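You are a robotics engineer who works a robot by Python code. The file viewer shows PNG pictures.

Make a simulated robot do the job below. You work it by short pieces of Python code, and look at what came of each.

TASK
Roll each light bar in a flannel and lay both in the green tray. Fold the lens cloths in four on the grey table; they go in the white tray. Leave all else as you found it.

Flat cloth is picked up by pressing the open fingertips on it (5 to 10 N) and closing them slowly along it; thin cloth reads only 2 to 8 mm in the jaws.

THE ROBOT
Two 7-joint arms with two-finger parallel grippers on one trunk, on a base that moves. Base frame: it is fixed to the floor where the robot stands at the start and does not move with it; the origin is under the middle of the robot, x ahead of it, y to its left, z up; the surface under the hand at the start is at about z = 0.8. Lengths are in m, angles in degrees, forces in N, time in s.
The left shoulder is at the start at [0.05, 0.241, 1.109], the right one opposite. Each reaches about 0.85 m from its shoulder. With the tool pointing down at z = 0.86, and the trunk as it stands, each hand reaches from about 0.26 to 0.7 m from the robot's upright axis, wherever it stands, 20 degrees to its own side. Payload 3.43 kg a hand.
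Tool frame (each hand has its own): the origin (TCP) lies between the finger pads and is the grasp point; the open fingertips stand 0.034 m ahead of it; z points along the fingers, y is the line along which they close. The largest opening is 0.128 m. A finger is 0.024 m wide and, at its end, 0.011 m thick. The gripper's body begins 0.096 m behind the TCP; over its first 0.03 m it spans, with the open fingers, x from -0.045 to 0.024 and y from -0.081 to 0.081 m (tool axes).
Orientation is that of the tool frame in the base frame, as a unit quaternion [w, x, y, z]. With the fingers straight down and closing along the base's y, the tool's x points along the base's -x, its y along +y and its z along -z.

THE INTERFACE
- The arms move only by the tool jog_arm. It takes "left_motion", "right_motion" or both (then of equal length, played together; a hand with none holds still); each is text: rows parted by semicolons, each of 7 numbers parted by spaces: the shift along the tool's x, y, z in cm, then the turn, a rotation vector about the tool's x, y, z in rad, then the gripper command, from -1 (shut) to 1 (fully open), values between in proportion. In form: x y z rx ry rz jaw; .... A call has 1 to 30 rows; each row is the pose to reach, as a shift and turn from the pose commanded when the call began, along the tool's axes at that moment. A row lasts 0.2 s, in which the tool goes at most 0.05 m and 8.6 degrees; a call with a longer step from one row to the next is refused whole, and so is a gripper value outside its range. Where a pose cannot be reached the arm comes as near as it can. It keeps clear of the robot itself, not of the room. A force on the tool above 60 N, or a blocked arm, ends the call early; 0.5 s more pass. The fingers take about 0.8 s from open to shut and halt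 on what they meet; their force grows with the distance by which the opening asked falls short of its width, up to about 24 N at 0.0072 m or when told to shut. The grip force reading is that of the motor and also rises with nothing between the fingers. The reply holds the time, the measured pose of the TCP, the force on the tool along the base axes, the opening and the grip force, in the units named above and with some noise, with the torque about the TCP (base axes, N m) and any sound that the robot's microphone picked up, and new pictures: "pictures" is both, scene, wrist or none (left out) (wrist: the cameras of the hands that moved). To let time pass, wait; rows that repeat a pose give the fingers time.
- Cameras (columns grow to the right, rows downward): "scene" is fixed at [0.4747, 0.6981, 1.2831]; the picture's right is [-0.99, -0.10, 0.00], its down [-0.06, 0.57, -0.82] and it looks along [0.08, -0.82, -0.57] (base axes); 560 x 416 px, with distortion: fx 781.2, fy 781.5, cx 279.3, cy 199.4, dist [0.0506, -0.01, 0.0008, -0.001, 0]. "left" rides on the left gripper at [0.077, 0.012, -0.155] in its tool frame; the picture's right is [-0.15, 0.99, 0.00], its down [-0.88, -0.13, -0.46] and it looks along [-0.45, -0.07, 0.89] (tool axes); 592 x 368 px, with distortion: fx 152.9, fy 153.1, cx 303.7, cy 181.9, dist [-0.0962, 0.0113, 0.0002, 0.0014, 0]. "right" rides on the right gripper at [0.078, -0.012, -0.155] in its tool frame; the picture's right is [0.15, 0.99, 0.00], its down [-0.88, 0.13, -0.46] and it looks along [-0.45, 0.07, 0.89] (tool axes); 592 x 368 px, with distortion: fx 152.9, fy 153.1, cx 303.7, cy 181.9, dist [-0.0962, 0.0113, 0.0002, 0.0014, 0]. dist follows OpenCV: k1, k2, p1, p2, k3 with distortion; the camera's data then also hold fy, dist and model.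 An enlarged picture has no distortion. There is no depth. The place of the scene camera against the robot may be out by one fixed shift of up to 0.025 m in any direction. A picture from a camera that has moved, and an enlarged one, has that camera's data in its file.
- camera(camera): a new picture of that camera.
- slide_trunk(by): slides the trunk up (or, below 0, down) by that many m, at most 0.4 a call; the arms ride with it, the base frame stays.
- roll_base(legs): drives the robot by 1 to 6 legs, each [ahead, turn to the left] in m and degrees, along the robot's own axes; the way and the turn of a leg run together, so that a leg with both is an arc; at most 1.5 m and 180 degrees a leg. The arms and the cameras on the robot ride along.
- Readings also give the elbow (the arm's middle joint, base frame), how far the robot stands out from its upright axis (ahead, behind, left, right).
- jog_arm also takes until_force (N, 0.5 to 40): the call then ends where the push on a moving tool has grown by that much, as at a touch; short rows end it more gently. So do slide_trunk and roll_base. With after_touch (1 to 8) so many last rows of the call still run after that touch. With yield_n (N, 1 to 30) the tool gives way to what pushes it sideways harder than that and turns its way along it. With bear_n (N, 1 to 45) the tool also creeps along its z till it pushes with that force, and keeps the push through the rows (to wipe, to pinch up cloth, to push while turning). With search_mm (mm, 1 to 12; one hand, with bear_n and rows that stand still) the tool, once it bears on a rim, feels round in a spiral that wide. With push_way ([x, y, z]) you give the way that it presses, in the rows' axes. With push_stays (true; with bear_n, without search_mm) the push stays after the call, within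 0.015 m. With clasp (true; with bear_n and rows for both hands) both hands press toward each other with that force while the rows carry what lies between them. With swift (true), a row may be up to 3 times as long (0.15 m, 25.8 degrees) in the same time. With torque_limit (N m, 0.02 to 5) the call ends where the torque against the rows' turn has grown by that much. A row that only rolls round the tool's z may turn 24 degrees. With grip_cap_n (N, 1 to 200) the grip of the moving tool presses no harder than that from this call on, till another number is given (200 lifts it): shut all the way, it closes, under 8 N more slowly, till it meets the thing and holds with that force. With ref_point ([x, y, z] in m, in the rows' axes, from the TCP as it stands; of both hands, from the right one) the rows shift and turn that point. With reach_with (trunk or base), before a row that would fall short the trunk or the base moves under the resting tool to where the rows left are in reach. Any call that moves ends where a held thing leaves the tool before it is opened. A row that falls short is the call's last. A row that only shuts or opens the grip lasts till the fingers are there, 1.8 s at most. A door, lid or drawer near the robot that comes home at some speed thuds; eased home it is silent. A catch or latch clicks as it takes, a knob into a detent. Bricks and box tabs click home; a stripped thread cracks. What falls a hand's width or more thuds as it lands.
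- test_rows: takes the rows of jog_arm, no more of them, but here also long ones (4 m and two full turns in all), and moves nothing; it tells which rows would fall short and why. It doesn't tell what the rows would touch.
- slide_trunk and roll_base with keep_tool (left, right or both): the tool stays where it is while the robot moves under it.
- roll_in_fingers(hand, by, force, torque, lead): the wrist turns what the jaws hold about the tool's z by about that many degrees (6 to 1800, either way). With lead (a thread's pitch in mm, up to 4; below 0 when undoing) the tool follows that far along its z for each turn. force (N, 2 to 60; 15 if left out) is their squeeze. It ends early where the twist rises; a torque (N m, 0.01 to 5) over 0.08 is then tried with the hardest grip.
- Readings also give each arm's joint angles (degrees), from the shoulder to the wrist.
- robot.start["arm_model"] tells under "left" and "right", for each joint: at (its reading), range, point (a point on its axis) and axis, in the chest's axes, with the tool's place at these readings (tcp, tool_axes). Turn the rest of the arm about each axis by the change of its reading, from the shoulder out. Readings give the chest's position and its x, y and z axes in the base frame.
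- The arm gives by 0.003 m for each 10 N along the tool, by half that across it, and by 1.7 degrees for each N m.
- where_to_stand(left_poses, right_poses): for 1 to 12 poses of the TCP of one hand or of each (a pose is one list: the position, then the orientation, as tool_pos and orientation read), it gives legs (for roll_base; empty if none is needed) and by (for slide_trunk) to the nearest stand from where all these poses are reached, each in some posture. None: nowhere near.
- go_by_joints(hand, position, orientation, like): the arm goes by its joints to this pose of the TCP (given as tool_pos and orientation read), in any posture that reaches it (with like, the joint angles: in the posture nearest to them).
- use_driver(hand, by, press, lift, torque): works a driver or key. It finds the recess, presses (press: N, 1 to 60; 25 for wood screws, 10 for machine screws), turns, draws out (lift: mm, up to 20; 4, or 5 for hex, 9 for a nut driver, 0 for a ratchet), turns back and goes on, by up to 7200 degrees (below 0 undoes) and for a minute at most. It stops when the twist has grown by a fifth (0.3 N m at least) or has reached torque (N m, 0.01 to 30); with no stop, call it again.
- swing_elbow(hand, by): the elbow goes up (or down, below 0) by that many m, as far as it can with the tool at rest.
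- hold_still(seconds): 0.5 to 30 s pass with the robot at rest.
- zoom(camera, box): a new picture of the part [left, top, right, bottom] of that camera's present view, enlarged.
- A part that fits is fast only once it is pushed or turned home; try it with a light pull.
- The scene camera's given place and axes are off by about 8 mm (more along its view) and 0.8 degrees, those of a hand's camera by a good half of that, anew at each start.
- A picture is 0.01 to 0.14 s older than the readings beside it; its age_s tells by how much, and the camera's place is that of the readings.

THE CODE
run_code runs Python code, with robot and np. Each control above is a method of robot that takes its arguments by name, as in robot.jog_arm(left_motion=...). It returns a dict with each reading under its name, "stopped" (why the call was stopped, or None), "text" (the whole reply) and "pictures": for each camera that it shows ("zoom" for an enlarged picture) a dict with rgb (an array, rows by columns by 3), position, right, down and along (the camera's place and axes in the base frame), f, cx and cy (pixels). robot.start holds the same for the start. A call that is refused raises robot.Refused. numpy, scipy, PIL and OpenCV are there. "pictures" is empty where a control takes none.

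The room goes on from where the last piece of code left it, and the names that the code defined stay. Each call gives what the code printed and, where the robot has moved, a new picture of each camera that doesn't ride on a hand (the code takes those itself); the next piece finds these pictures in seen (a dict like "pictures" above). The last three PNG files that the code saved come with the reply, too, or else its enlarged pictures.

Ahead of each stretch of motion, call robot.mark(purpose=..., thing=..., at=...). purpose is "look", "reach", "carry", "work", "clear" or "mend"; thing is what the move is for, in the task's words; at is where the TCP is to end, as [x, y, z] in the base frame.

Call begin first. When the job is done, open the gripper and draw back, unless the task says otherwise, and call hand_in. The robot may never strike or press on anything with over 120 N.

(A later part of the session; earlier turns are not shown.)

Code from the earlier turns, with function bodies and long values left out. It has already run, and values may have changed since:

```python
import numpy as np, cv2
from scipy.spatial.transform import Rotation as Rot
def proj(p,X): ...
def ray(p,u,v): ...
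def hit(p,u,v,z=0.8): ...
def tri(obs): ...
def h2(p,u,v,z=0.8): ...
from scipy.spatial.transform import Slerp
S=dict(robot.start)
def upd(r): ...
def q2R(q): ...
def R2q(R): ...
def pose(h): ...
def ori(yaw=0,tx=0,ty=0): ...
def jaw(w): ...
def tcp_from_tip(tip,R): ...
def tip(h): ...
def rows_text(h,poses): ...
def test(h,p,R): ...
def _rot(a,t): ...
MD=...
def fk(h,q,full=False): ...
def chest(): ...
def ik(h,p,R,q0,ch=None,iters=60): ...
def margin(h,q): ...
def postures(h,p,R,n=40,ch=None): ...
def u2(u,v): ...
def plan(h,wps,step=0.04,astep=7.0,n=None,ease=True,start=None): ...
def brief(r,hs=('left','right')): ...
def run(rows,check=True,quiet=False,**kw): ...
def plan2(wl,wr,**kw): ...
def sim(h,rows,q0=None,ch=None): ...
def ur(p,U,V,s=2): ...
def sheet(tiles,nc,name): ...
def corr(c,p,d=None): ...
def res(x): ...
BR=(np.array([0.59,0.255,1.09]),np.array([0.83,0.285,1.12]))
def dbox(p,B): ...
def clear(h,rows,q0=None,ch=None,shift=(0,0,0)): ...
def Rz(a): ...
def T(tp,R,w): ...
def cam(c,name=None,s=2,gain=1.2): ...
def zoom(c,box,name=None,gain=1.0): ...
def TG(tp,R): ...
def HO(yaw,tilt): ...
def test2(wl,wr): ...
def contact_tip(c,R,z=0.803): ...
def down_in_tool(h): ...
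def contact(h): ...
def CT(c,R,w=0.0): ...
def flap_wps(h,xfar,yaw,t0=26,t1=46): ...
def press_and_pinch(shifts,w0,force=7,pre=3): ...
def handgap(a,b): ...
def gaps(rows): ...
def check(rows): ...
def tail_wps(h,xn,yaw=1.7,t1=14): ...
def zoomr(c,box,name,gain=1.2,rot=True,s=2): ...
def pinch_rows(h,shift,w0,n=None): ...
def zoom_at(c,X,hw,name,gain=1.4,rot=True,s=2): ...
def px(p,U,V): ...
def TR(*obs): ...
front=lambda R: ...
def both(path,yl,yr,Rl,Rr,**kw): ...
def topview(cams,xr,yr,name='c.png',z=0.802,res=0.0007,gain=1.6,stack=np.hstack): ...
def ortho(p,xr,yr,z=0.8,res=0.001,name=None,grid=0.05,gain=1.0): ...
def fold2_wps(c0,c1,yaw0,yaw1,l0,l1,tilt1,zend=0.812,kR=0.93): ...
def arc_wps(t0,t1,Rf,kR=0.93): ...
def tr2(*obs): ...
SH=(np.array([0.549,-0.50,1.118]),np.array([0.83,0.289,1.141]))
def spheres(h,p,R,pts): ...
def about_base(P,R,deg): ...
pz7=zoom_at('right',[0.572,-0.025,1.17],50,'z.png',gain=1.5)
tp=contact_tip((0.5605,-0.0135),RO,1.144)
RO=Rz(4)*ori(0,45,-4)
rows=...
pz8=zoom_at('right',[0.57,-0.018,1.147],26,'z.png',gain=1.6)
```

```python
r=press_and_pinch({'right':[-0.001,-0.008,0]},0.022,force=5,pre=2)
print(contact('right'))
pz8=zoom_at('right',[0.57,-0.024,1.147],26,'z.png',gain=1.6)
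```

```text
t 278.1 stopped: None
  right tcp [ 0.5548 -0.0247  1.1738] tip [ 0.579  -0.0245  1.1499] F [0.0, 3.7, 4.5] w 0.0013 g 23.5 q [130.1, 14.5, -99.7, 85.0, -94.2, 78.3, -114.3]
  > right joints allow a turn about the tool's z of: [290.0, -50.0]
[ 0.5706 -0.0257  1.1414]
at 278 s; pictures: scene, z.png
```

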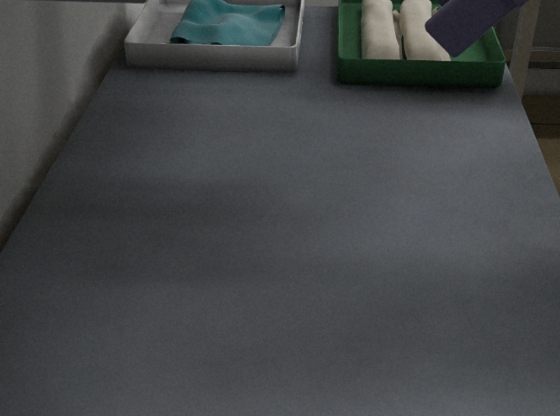

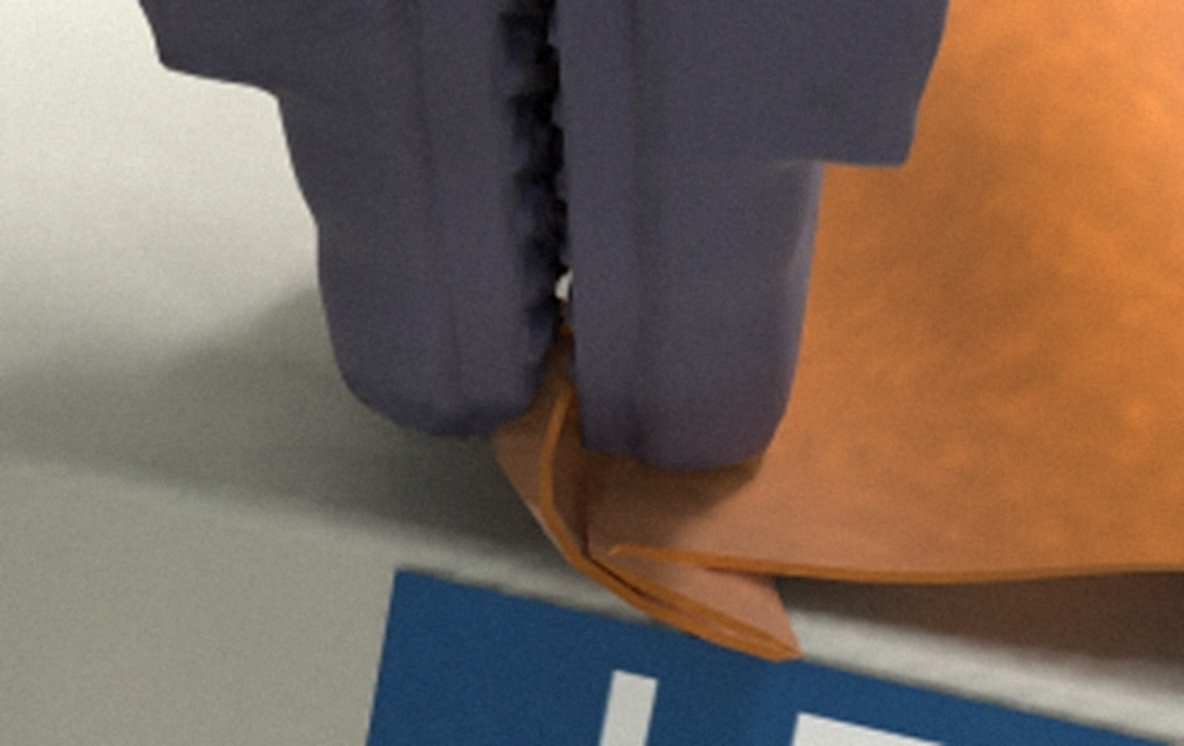

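```python
wp=[TG((0.575,-0.024,1.19),HO(4,45)),TG((0.555,-0.015,1.29),HO(6,48)),TG((0.50,0.0,1.40),HO(8,52))]
rows={'right':plan('right',wp,step=0.03)}
check(rows)
robot.mark(purpose='carry',thing='orange lens cloth',at=[float(x) for x in wp[-1][0]])
r=run(rows)
pr=cam('right','r.png')
```

```text
right rows 12 ik True shelf clearance 0.122 at row 0 min margin 21 q end [ 149.    3.  -87.   51.  -83.   93. -136.] elbow [ 0.189 -0.239  1.375]
hand gap 0.193 at row 0
t 281.0 stopped: None
  right tcp [ 0.4762 -0.0034  1.4186] tip [0.5025 0.0002 1.3974] F [-0.1, -0.3, -1.6] w 0.0013 g 24.8 q [148.0, 2.6, -85.6, 49.9, -83.7, 93.8, -136.6]
  > right joints allow a turn about the tool's z of: [310.0, -30.0]
at 281 s; pictures: scene, r.png
```

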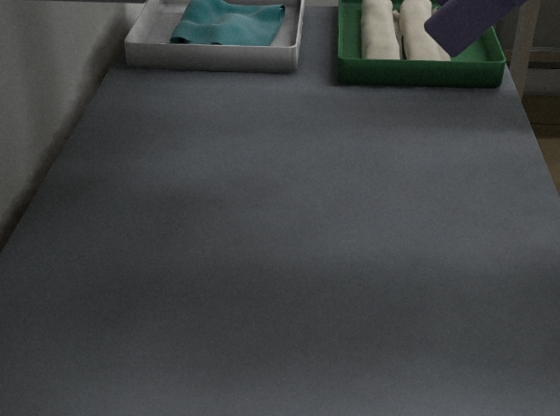

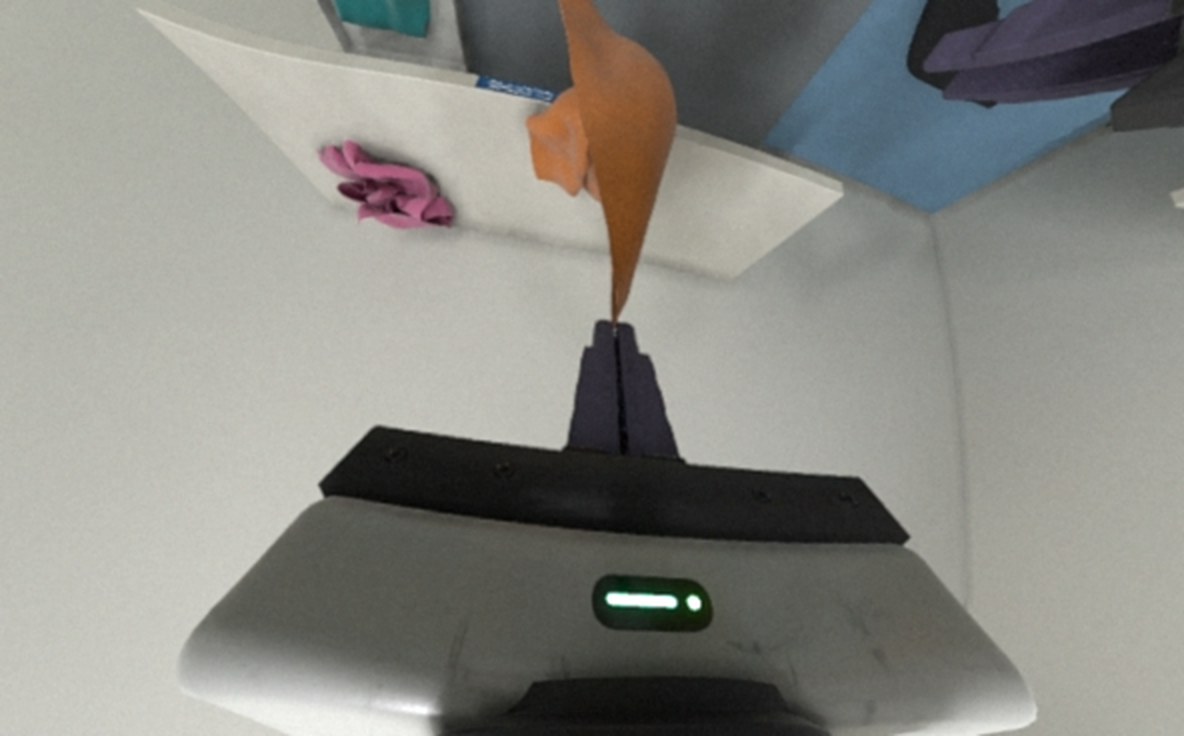

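```python
robot.mark(purpose='carry',thing='orange lens cloth',at=[float(x) for x in pose('right')[0]+np.array([-0.08,0,0])])
r=upd(robot.roll_base(legs=[[-0.08,0]])); brief(r); print(S['chest position'])
pr=cam('right','r.png'); pl=cam('left','l.png')
```

```text
t 282.4 stopped: None
  left tcp [0.3183 0.2752 1.1253] tip [0.3398 0.2707 1.0993] F [-1.0, -1.2, 1.3] w 0.0338 g 0.0 q [130.6, 74.6, -88.7, 128.1, 96.3, -85.5, 43.7]
  right tcp [ 0.3968 -0.004   1.4187] tip [ 0.4231 -0.0004  1.3975] F [-0.7, 0.4, -0.5] w 0.0013 g 24.3 q [148.0, 2.7, -85.6, 50.0, -83.7, 93.7, -136.6]
[-0.1005, -0.0002, 1.1082]
at 283 s; pictures: scene, r.png, l.png
```

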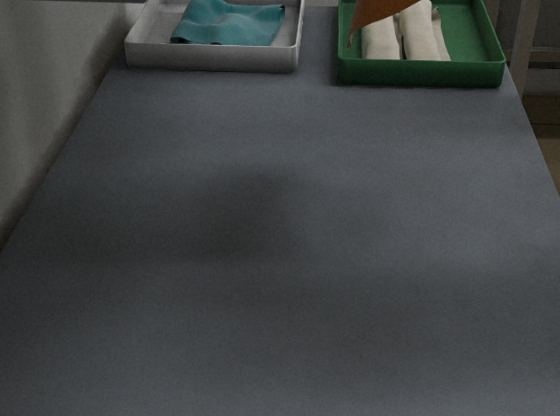

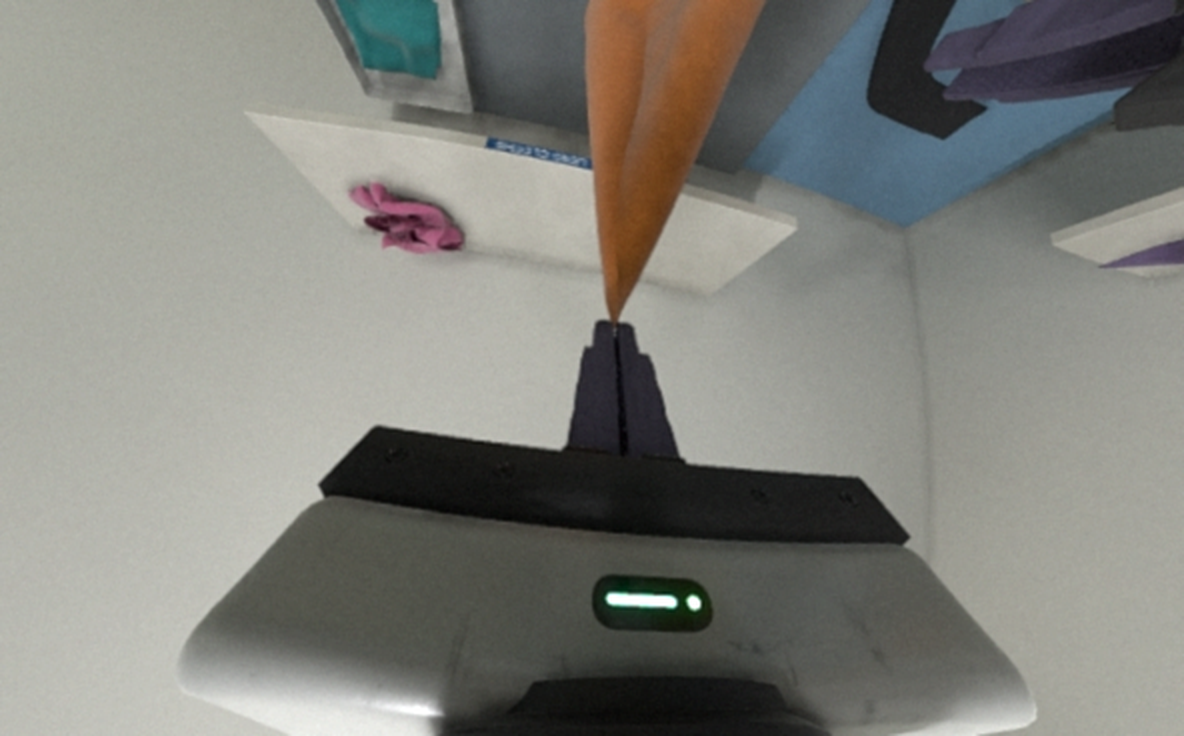

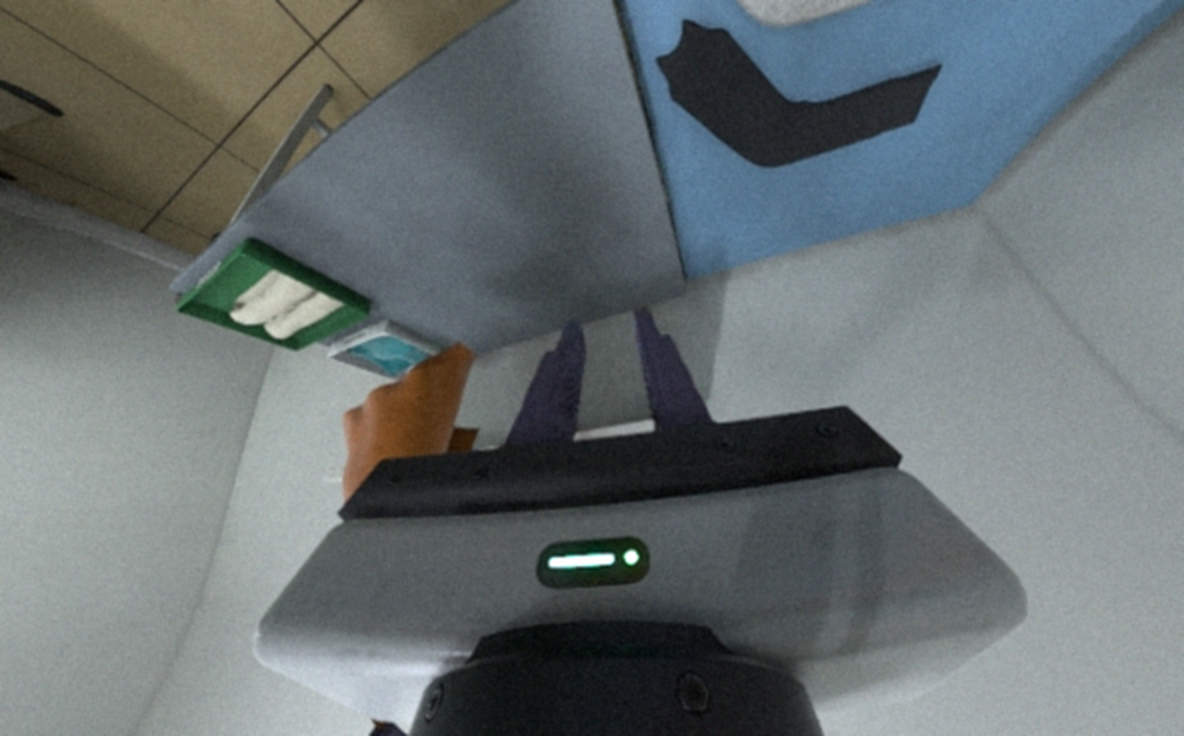

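```python
pz=zoom('right',[500,70,592,160],'z.png',gain=1.3)
from PIL import Image
im=Image.open('z.png'); print(im.size); im.rotate(180).resize((im.size[0]*2,im.size[1]*2),Image.LANCZOS).save('z.png')
```

```text
(592, 373)
at 286 s; pictures: z.png
```

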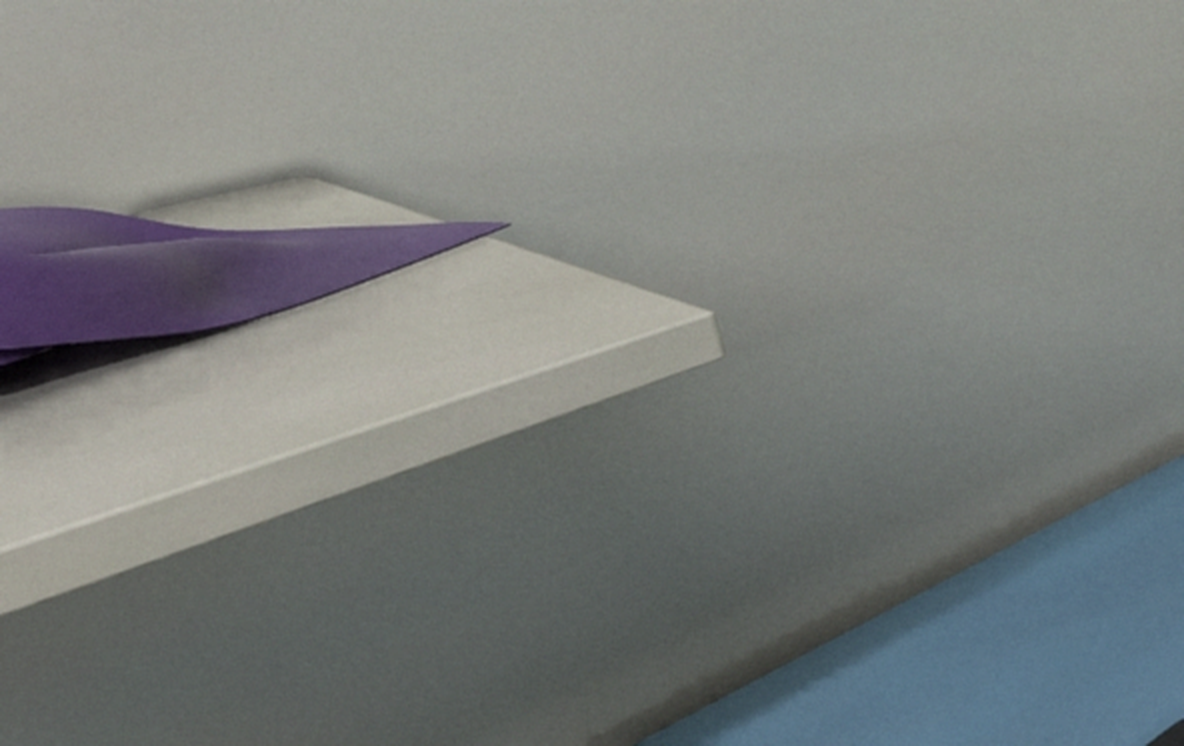

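```python
H,W=pz['rgb'].shape[:2]
def rp(U,V): return W-1-U/2,H-1-V/2
for U,V in [(712,312),(318,179),(0,553),(510,224)]: print(hit(pz,*rp(U,V),1.14).round(3))
X=hit(pz,*rp(0,553),1.14)
import os
print(os.listdir('.'))
def scan(o,name,d=0):
    if isinstance(o,dict):
        if 'rgb' in o and 'position' in o:
            v=X+np.array([-0.15,0,0])-np.array(o['position']); a=np.array(o['along'])
            ang=np.degrees(np.arccos(v@a/np.linalg.norm(v)))
            if ang<75: print(name,round(ang),np.round(o['position'],2),o['rgb'].shape,round(o['f']))
        elif d<2:
            for k,x in o.items(): scan(x,name+'.'+str(k),d+1)
    elif isinstance(o,(list,tuple)) and d<2:
        for i,x in enumerate(o[:50]): scan(x,name+'[%d]'%i,d+1)
for k,o in list(globals().items()):
    if not k.startswith('__'): scan(o,k)
```

```text
[0.402 0.625 1.14 ]
[0.394 0.852 1.14 ]
[0.305 0.621 1.14 ]
[0.403 0.755 1.14 ]
['now.json', '.link', 'r.png', '.new', 'a.png', '.mark', 'c.png', 's.png', 'scene.png', 'z0.png', '.shown', 'z3.png', 'd.png', 'l.png', 'z.png', 'e.png', 'printed.txt', 'left.png', 'pics', 'z2.png', 'f.png', 'b.png', 'right.png']
seen.scene 71 [0.47 0.7  1.28] (416, 560, 3) 781
r.pictures.scene 71 [0.47 0.7  1.28] (416, 560, 3) 781
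p 72 [0.47 0.69 1.27] (414, 560, 3) 2437
P0.scene 71 [0.47 0.7  1.28] (416, 560, 3) 781
zs1 71 [0.47 0.7  1.28] (414, 560, 3) 2022
zs2 71 [0.47 0.7  1.28] (414, 560, 3) 1754
S.pictures.scene 71 [0.47 0.7  1.28] (416, 560, 3) 781
zd 71 [0.47 0.7  1.28] (414, 560, 3) 2029
ze 71 [0.47 0.7  1.28] (414, 560, 3) 2206
zh 71 [0.47 0.7  1.28] (414, 560, 3) 1576
zi 71 [0.47 0.7  1.28] (414, 560, 3) 4878
zh2 68 [0.47 0.72 1.28] (414, 560, 3) 1576
sc 72 [0.47 0.69 1.27] (416, 560, 3) 781
OBS[0][1] 71 [0.47 0.7  1.28] (414, 560, 3) 5512
OBS[1][1] 71 [0.47 0.7  1.28] (414, 560, 3) 5795
OBS[2][1] 71 [0.47 0.7  1.28] (414, 560, 3) 5471
OBS[3][1] 71 [0.47 0.7  1.28] (414, 560, 3) 5471
OBS[4][1] 71 [0.47 0.7  1.28] (414, 560, 3) 5786
OBS[5][1] 71 [0.47 0.7  1.28] (414, 560, 3) 5471
cur.scene 71 [0.47 0.7  1.28] (416, 560, 3) 781
OB[0][1] 71 [0.47 0.7  1.28] (414, 560, 3) 5512
OB[1][1] 71 [0.47 0.7  1.28] (414, 560, 3) 5795
OB[2][1] 71 [0.47 0.7  1.28] (414, 560, 3) 5471
OB[3][1] 71 [0.47 0.7  1.28] (414, 560, 3) 5471
OB[4][1] 71 [0.47 0.7  1.28] (414, 560, 3) 5786
OB[5][1] 71 [0.47 0.7  1.28] (414, 560, 3) 5471
a 72 [0.47 0.69 1.27] (414, 560, 3) 2022
s2 72 [0.47 0.69 1.27] (416, 560, 3) 781
zs_ 72 [0.47 0.69 1.27] (414, 560, 3) 1851
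zq 72 [ 0.3  -0.42  1.07] (373, 592, 3) 217
at 286 s; pictures: none, as the robot has not moved
```

```python
for U,V in [(640,745),(1184,460)]: print('wall foot',hit(pz,*rp(U,V),0.75).round(3))
for z in (1.05,1.10,1.14,1.2): print(z,hit(pz,*rp(318,179),z).round(3),hit(pz,*rp(712,312),z).round(3))
print({k:S[k] for k in S if 'elbow' in k or 'stand' in k or 'out' in k})
```

```text
wall foot [0.439 0.965 0.75 ]
wall foot [0.635 0.967 0.75 ]
1.05 [0.44  1.107 1.05 ] [0.45  0.816 1.05 ]
1.1 [0.414 0.966 1.1  ] [0.424 0.71  1.1  ]
1.14 [0.394 0.852 1.14 ] [0.402 0.625 1.14 ]
1.2 [0.363 0.682 1.2  ] [0.37  0.499 1.2  ]
{'left_elbow': [0.025, 0.535, 1.175], 'right_elbow': [0.114, -0.235, 1.372], 'stands out': [0.53, 0.28, 0.6, 0.3], "left joints allow a turn about the tool's z of": [210.0, -120.0], "right joints allow a turn about the tool's z of": [310.0, -30.0]}
at 286 s; pictures: none, as the robot has not moved
```

```python
print(SH,BR)
SH2=(np.array([-0.4,0.70,1.05]),np.array([0.43,0.97,1.105]))
def clear2(rows,q0=None,ch=None):
    o=sim('left',rows,q0,ch); d=[]
    for (p,R,j),(q,ok,pts) in zip(rows,o):
        sp=list(spheres('left',np.asarray(p),R,pts))+[(pts[3],0.07),(pts[4],0.06),(pts[5],0.06)]
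        d.append(min(np.linalg.norm(np.maximum(0,np.maximum(SH2[0]-c,c-SH2[1])))-r for c,r in sp))
    print('left shelf-2 clearance %.3f at row %d'%(min(d),int(np.argmin(d))))
wr=[TG((0.435,0.01,1.30),HO(8,45)),TG((0.44,0.02,1.225),HO(8,40))]
wl=[T((0.36,0.19,1.01),HO(-14,46),0.03)]
rows=plan2(wl,wr,step=0.03)
check(rows); clear2(rows['left'])
robot.mark(purpose='reach',thing='second corner of the orange lens cloth',at=[float(x) for x in wl[-1][0]])
r=run(rows)
pr=cam('right','r.png'); pl=zoom_at('left',[0.43,0.02,0.95],90,'l.png'); ps=zoom_at('scene',[0.43,0.02,0.89],150,'s.png')
```

```text
(array([ 0.549, -0.5  ,  1.118]), array([0.83 , 0.289, 1.141])) (array([0.59 , 0.255, 1.09 ]), array([0.83 , 0.285, 1.12 ]))
left rows 8 ik True shelf clearance 0.232 at row 7 min margin 3 q end [119.  67. -97. 141.  71. -71.  66.] elbow [0.071 0.519 1.173]
right rows 8 ik True shelf clearance 0.258 at row 7 min margin 22 q end [ 135.    9.  -90.   74.  -83.   88. -121.] elbow [ 0.168 -0.268  1.328]
hand gap 0.178 at row 7
left shelf-2 clearance 0.109 at row 0
t 288.7 stopped: None
  left tcp [0.336  0.1957 1.0336] tip [0.3597 0.19   1.0099] F [-1.3, -0.7, 1.6] w 0.0308 g 0.0 q [116.9, 66.8, -95.3, 141.2, 70.8, -72.4, 65.8]
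  right tcp [0.4183 0.0163 1.2507] tip [0.4399 0.0194 1.2247] F [0.1, -1.4, 0.5] w 0.0013 g 24.2 q [134.6, 9.1, -88.8, 74.1, -83.7, 88.5, -120.8]
  > left joints allow a turn about the tool's z of: [240.0, -110.0]
  > right joints allow a turn about the tool's z of: [320.0, -50.0]
at 290 s; pictures: scene, r.png, l.png, s.png
```

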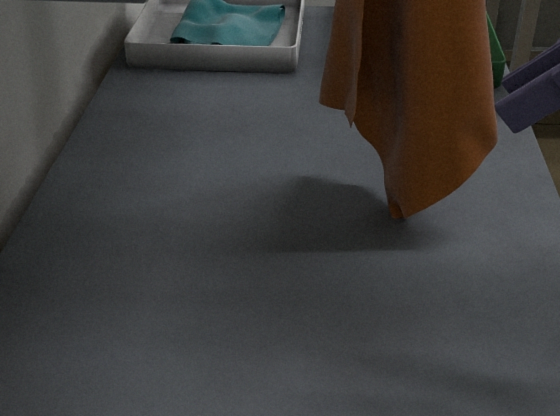

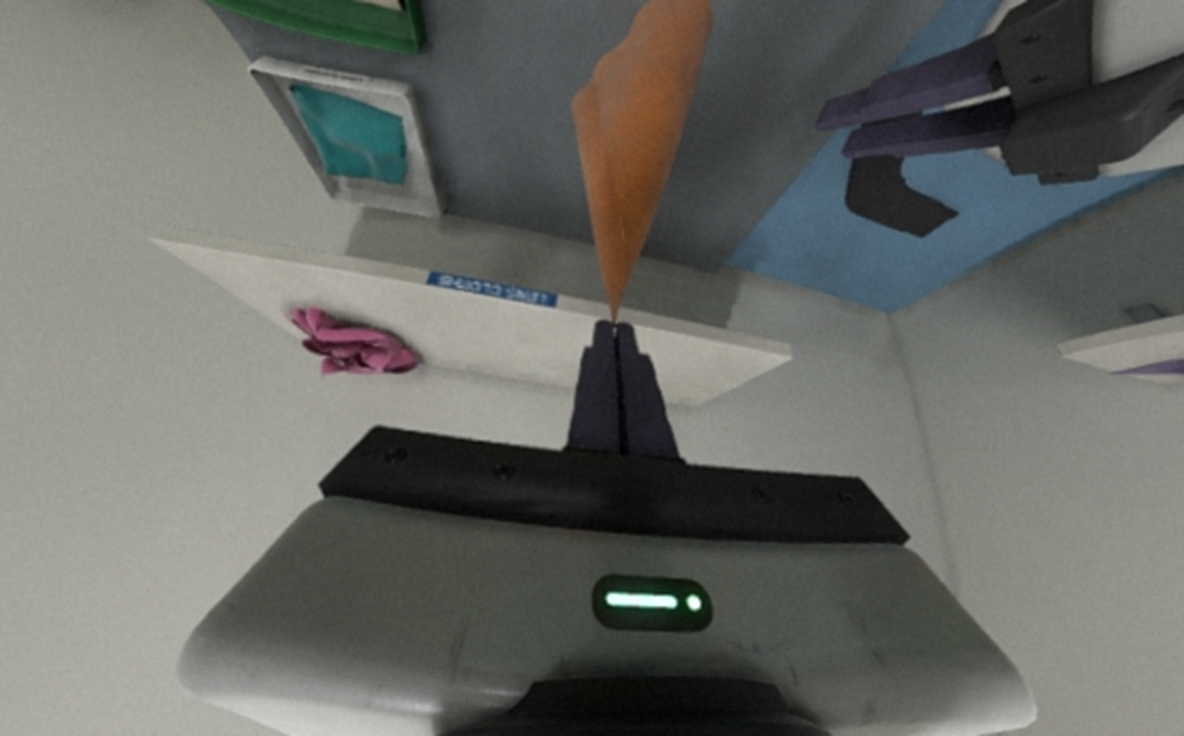

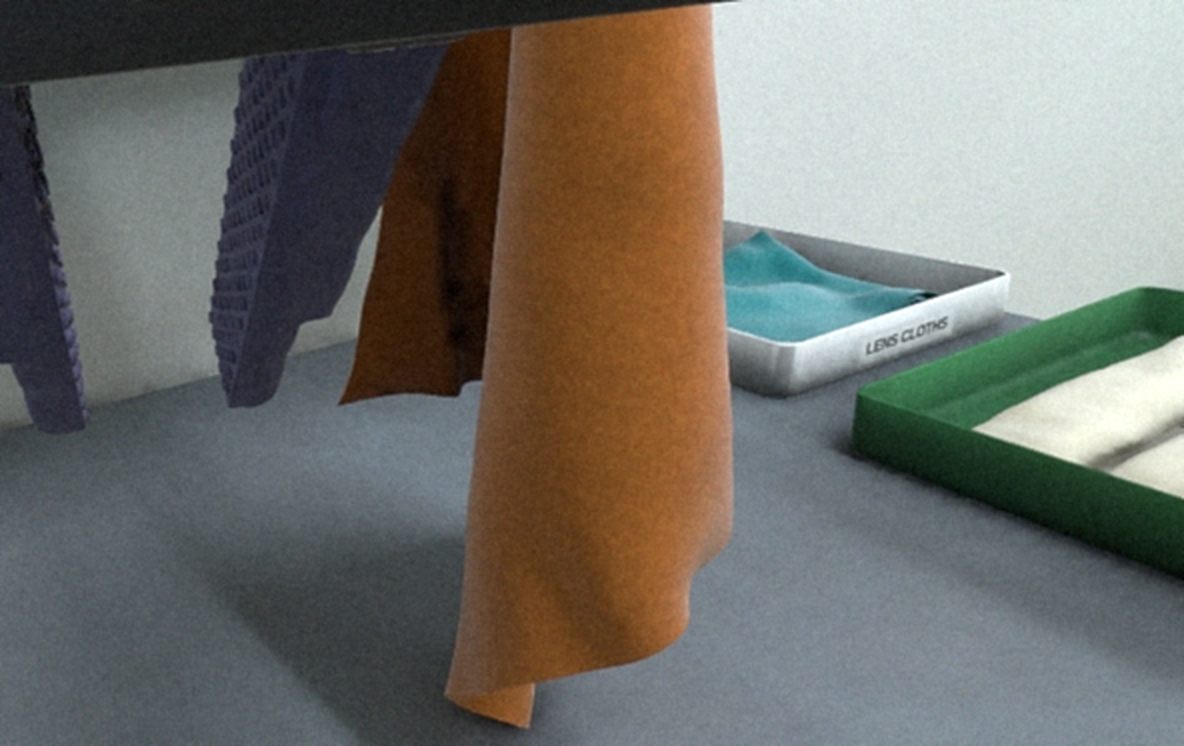

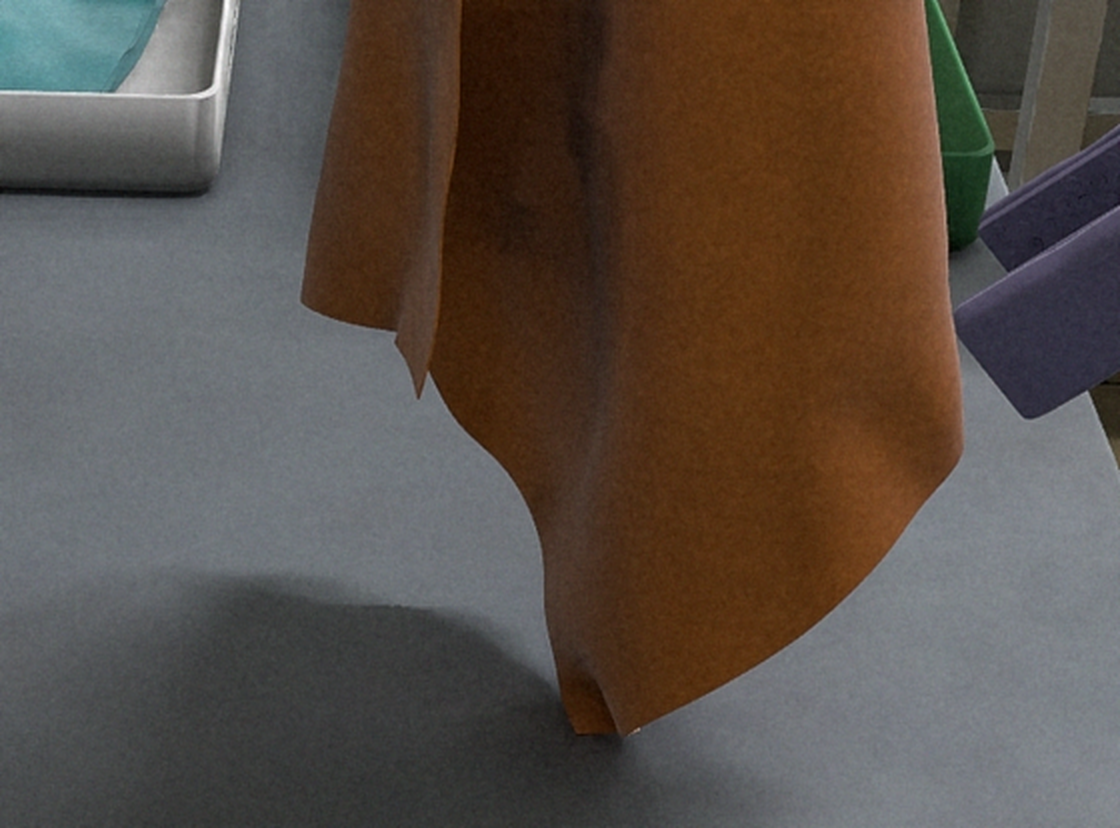

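```python
D,e=TR((pl,340,404),(ps,418,399)); print(D,e,np.linalg.norm(D-contact('right')))
print(TR((pl,460,396),(ps,397,340)))
print(TR((pl,357,345),(ps,433,350)),TR((pl,382,210),(ps,443,230)))
print('bottom',TR((pl,528,727),(ps,578,734)),TR((pl,447,695),(ps,625,735)))
pl2=zoom_at('left',D+np.array([0,-0.02,0.02]),35,'l.png',gain=2.2); ps2=zoom_at('scene',D+np.array([0,-0.02,0.03]),55,'s.png',gain=2.0)
```

```text
[0.4686 0.0792 0.9272] 1.7 0.2985040056503066
(array([0.475 , 0.0162, 0.9108]), np.float64(4.0))
(array([0.4666, 0.0741, 0.9455]), np.float64(16.2)) (array([0.4645, 0.0682, 0.9881]), np.float64(44.6))
bottom (array([0.4175, 0.0259, 0.7901]), np.float64(4.7)) (array([0.4103, 0.0719, 0.8269]), np.float64(0.8))
at 292 s; pictures: l.png, s.png
```

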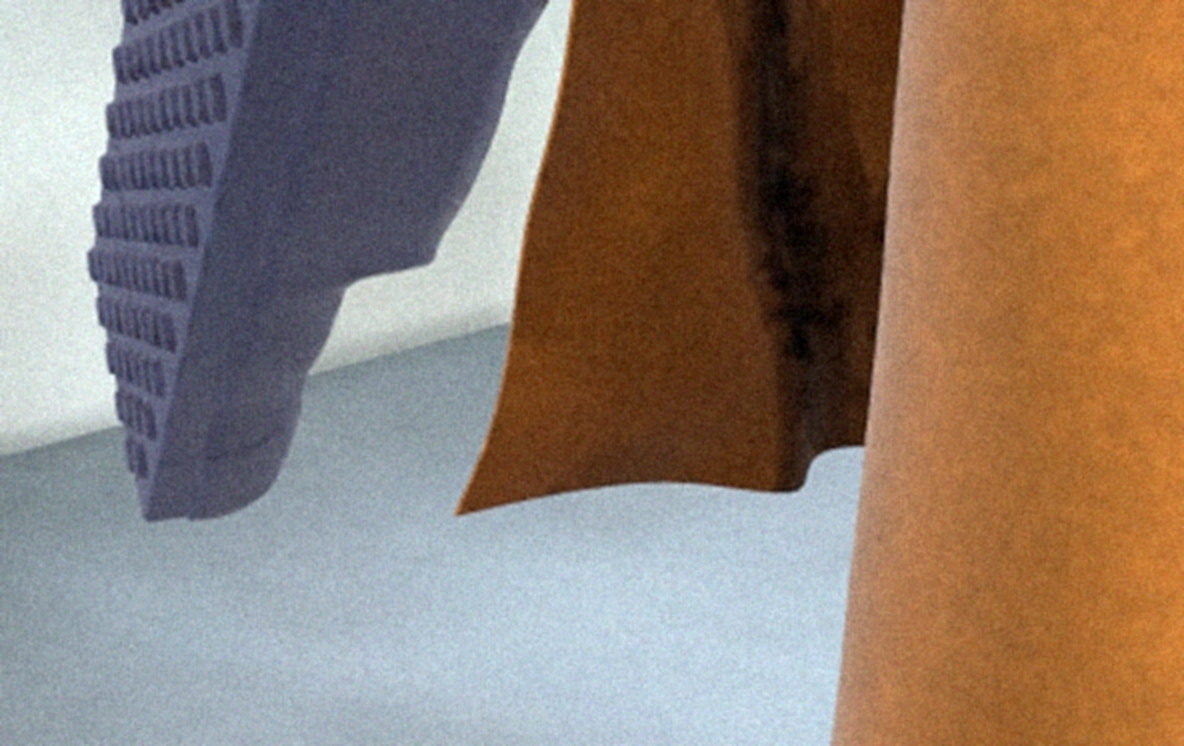

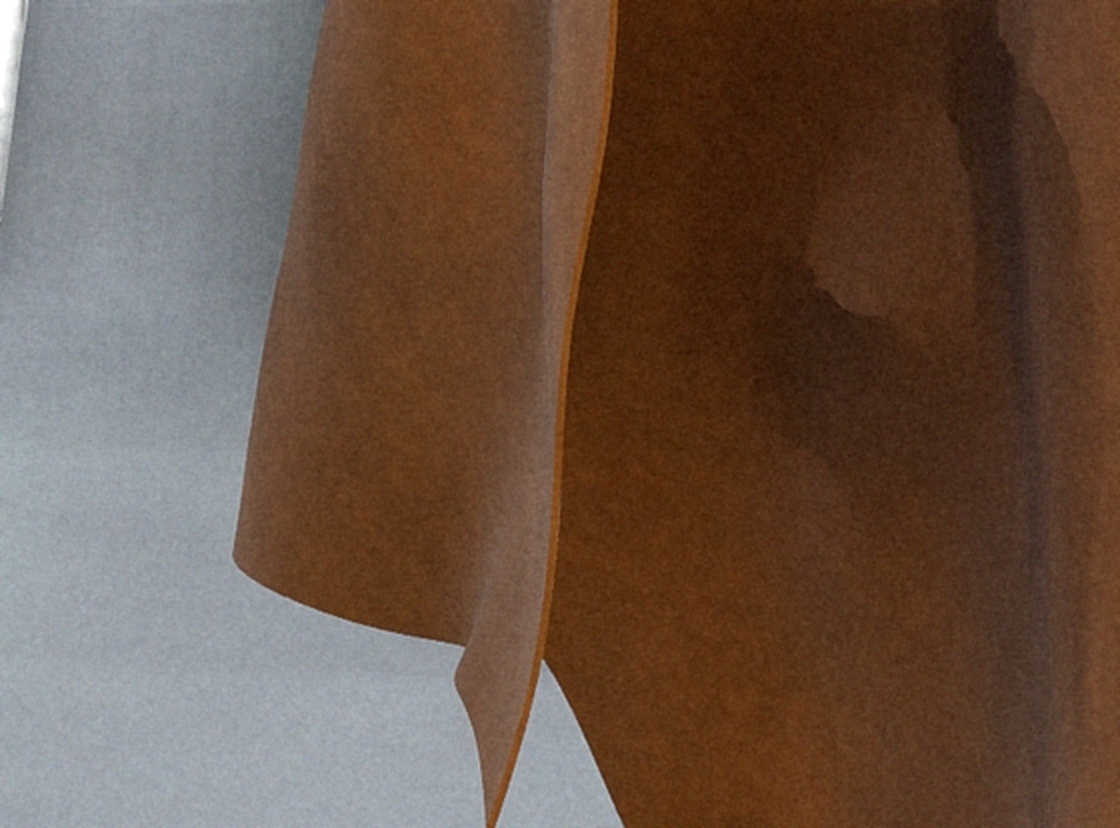

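```python
D=TR((pl2,456,515),(ps,418,399))[0]; print(D)
print(MD['left']['rg'].T)
for psi in (0,10,20):
    for th in (40,55,70):
        Rg=Rz(psi)*ori(-90,0,-th)
        f=Rg.apply([0,0,1])
        tp=D+np.array([0,-0.018,0.008])
        rows=plan('left',[T(tp-0.06*f,Rg,0.03),T(tp,Rg,0.03)])
        print(psi,th,end=' '); o=clear('left',rows)
```

```text
[0.4685 0.0797 0.9271]
[[ -66.  -23. -147.    2. -164. -115. -172.]
 [ 170.  147.  147.  144.  164.  115.  172.]]
0 40 left rows 16 ik True shelf clearance 0.010 at row 13 min margin 5 q end [ 93.  34. -90.  71. 125. -70. -58.] elbow [0.216 0.398 1.125]
0 55 left rows 16 ik True shelf clearance 0.014 at row 12 min margin 4 q end [ 86.  39. -86.  70. 137. -65. -71.] elbow [0.201 0.421 1.091]
0 70 left rows 16 ik True shelf clearance 0.051 at row 11 min margin 4 q end [ 77.  40. -81.  67. 151. -64. -85.] elbow [0.191 0.428 1.053]
10 40 left rows 14 ik True shelf clearance 0.026 at row 11 min margin 5 q end [ 95.  38. -92.  81. 120. -61. -44.] elbow [0.203 0.419 1.13 ]
10 55 left rows 14 ik True shelf clearance 0.041 at row 11 min margin 4 q end [ 87.  45. -89.  83. 133. -52. -59.] elbow [0.181 0.447 1.098]
10 70 left rows 15 ik True shelf clearance 0.076 at row 11 min margin 4 q end [ 77.  48. -84.  82. 150. -48. -79.] elbow [0.164 0.459 1.059]
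20 40 left rows 13 ik True shelf clearance 0.044 at row 10 min margin 5 q end [ 97.  41. -94.  89. 113. -54. -28.] elbow [0.192 0.432 1.137]
20 55 left rows 13 ik True shelf clearance 0.068 at row 10 min margin 4 q end [ 90.  49. -93.  94. 124. -40. -43.] elbow [0.165 0.464 1.107]
20 70 left rows 13 ik True shelf clearance 0.102 at row 10 min margin 3 q end [ 77.  54. -87.  94. 144. -31. -69.] elbow [0.143 0.479 1.066]
at 292 s; pictures: none, as the robot has not moved
```

```python
Rg=Rz(14)*ori(-90,0,-62); f=Rg.apply([0,0,1])
tpg=D+np.array([0.002,-0.019,-0.002])
Rm=Slerp([0,1],Rot.concatenate([pose('left')[1],Rg]))(0.7)
rows={'left':plan('left',[T(tpg-0.09*f+np.array([-0.01,0.01,0.0]),Rm,0.03),T(tpg-0.035*f,Rg,0.03)],astep=7.5)}
check(rows); clear2(rows['left'])
robot.mark(purpose='reach',thing='second corner of the orange lens cloth',at=[float(x) for x in tcp_from_tip(tpg,Rg)])
r=run(rows)
pl2=zoom_at('left',D,45,'l.png',gain=1.8); ps2=zoom_at('scene',D,60,'s.png',gain=1.8)
print(tip('left'),tpg)
```

```text
left rows 11 ik True shelf clearance 0.072 at row 10 min margin 4 q end [ 83.  53. -87.  88. 139. -46. -65.] elbow [0.149 0.478 1.085]
hand gap 0.181 at row 0
left shelf-2 clearance 0.100 at row 3
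t 294.6 stopped: None
  left tcp [0.4559 0.119  0.9579] tip [0.4629 0.0898 0.942 ] F [0.8, -1.5, 2.6] w 0.0308 g 0.1 q [83.0, 52.8, -87.1, 87.8, 139.3, -47.0, -65.5]
  > left joints allow a turn about the tool's z of: [120.0, -250.0]
[0.4629 0.0898 0.942 ] [0.4705 0.0607 0.9251]
at 295 s; pictures: scene, l.png, s.png
```

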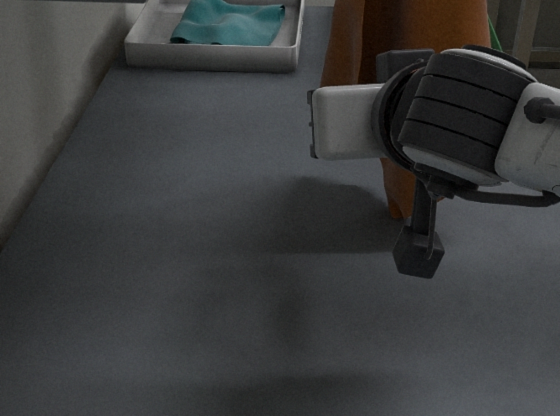

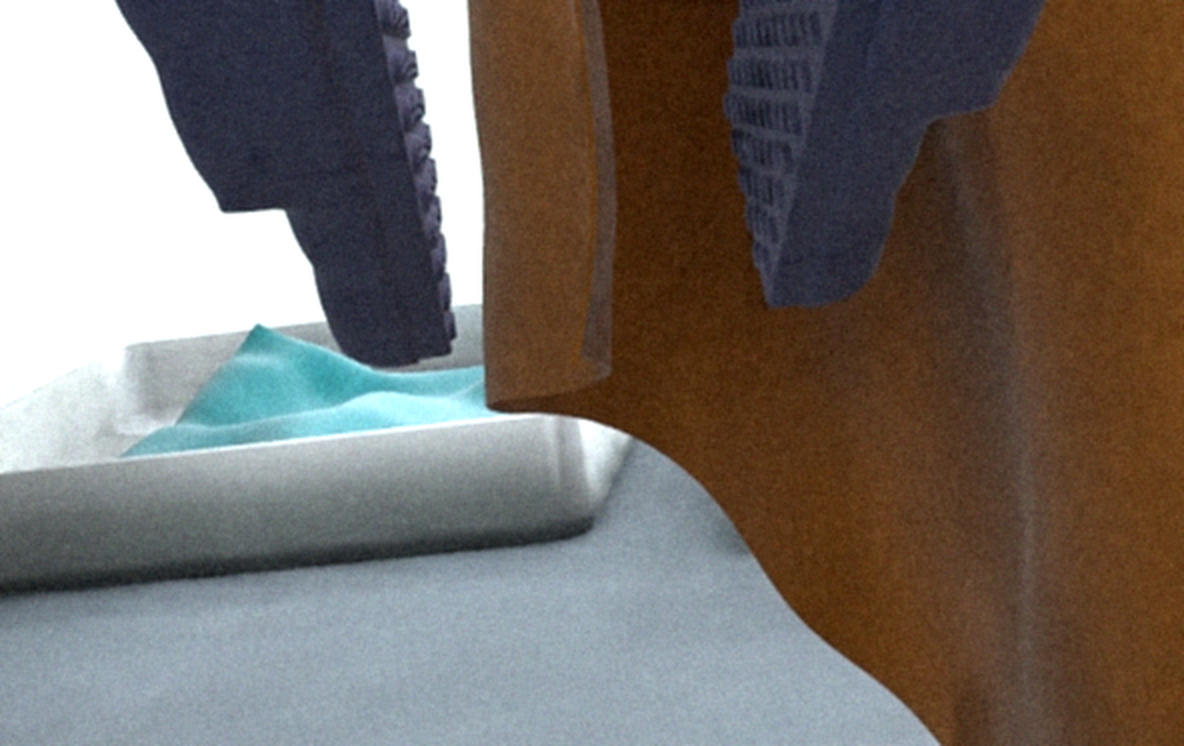

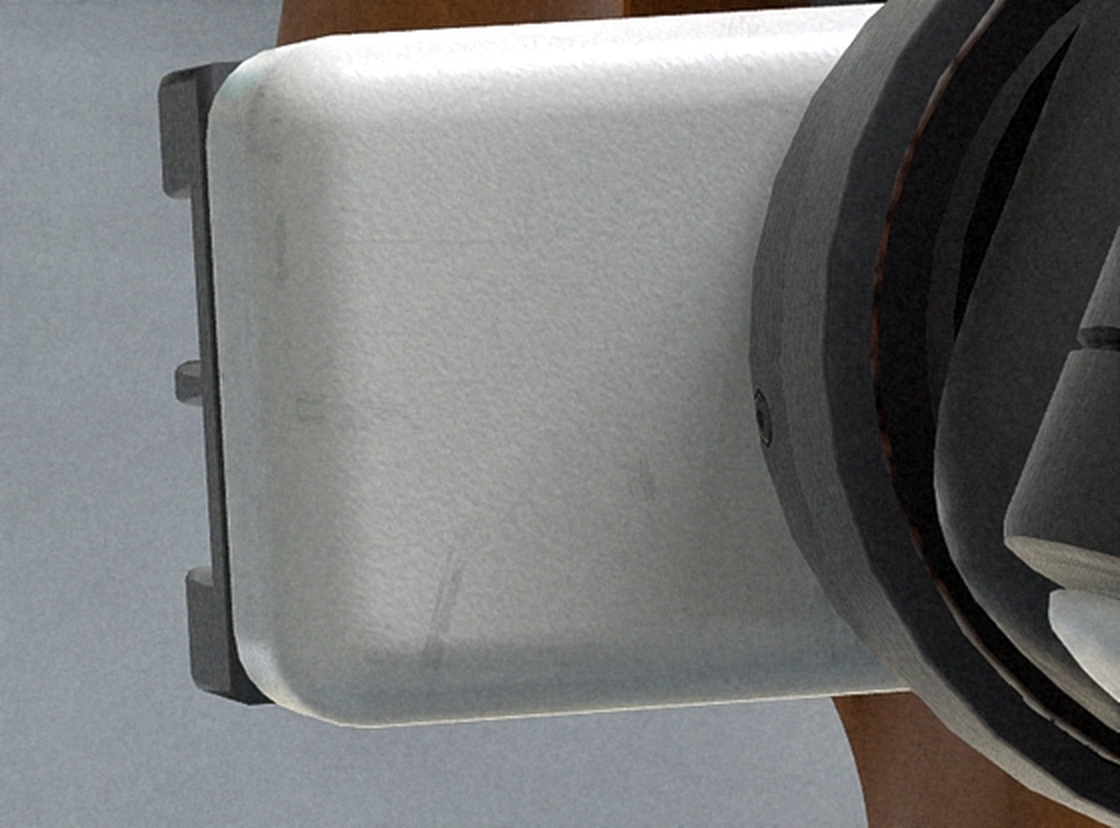

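```python
rows=plan('left',[T(tpg,Rg,0.028)],step=0.015)
rows+=[T(tpg,Rg,0.016),TG(tpg,Rg),TG(tpg,Rg),TG(tpg,Rg)]
r=run({'left':rows})
pl2=zoom_at('left',D+np.array([0,-0.01,0]),40,'l.png',gain=1.8); pr=zoom_at('right',D,40,'r.png')
```

```text
t 297.3 stopped: None
  left tcp [0.4632 0.0899 0.941 ] tip [0.4706 0.0608 0.925 ] F [1.0, -1.8, 1.6] w 0.0018 g 24.1 q [81.6, 48.8, -87.8, 87.3, 136.8, -42.5, -63.0]
  > left joints allow a turn about the tool's z of: [120.0, -250.0]
at 297 s; pictures: scene, l.png, r.png
```

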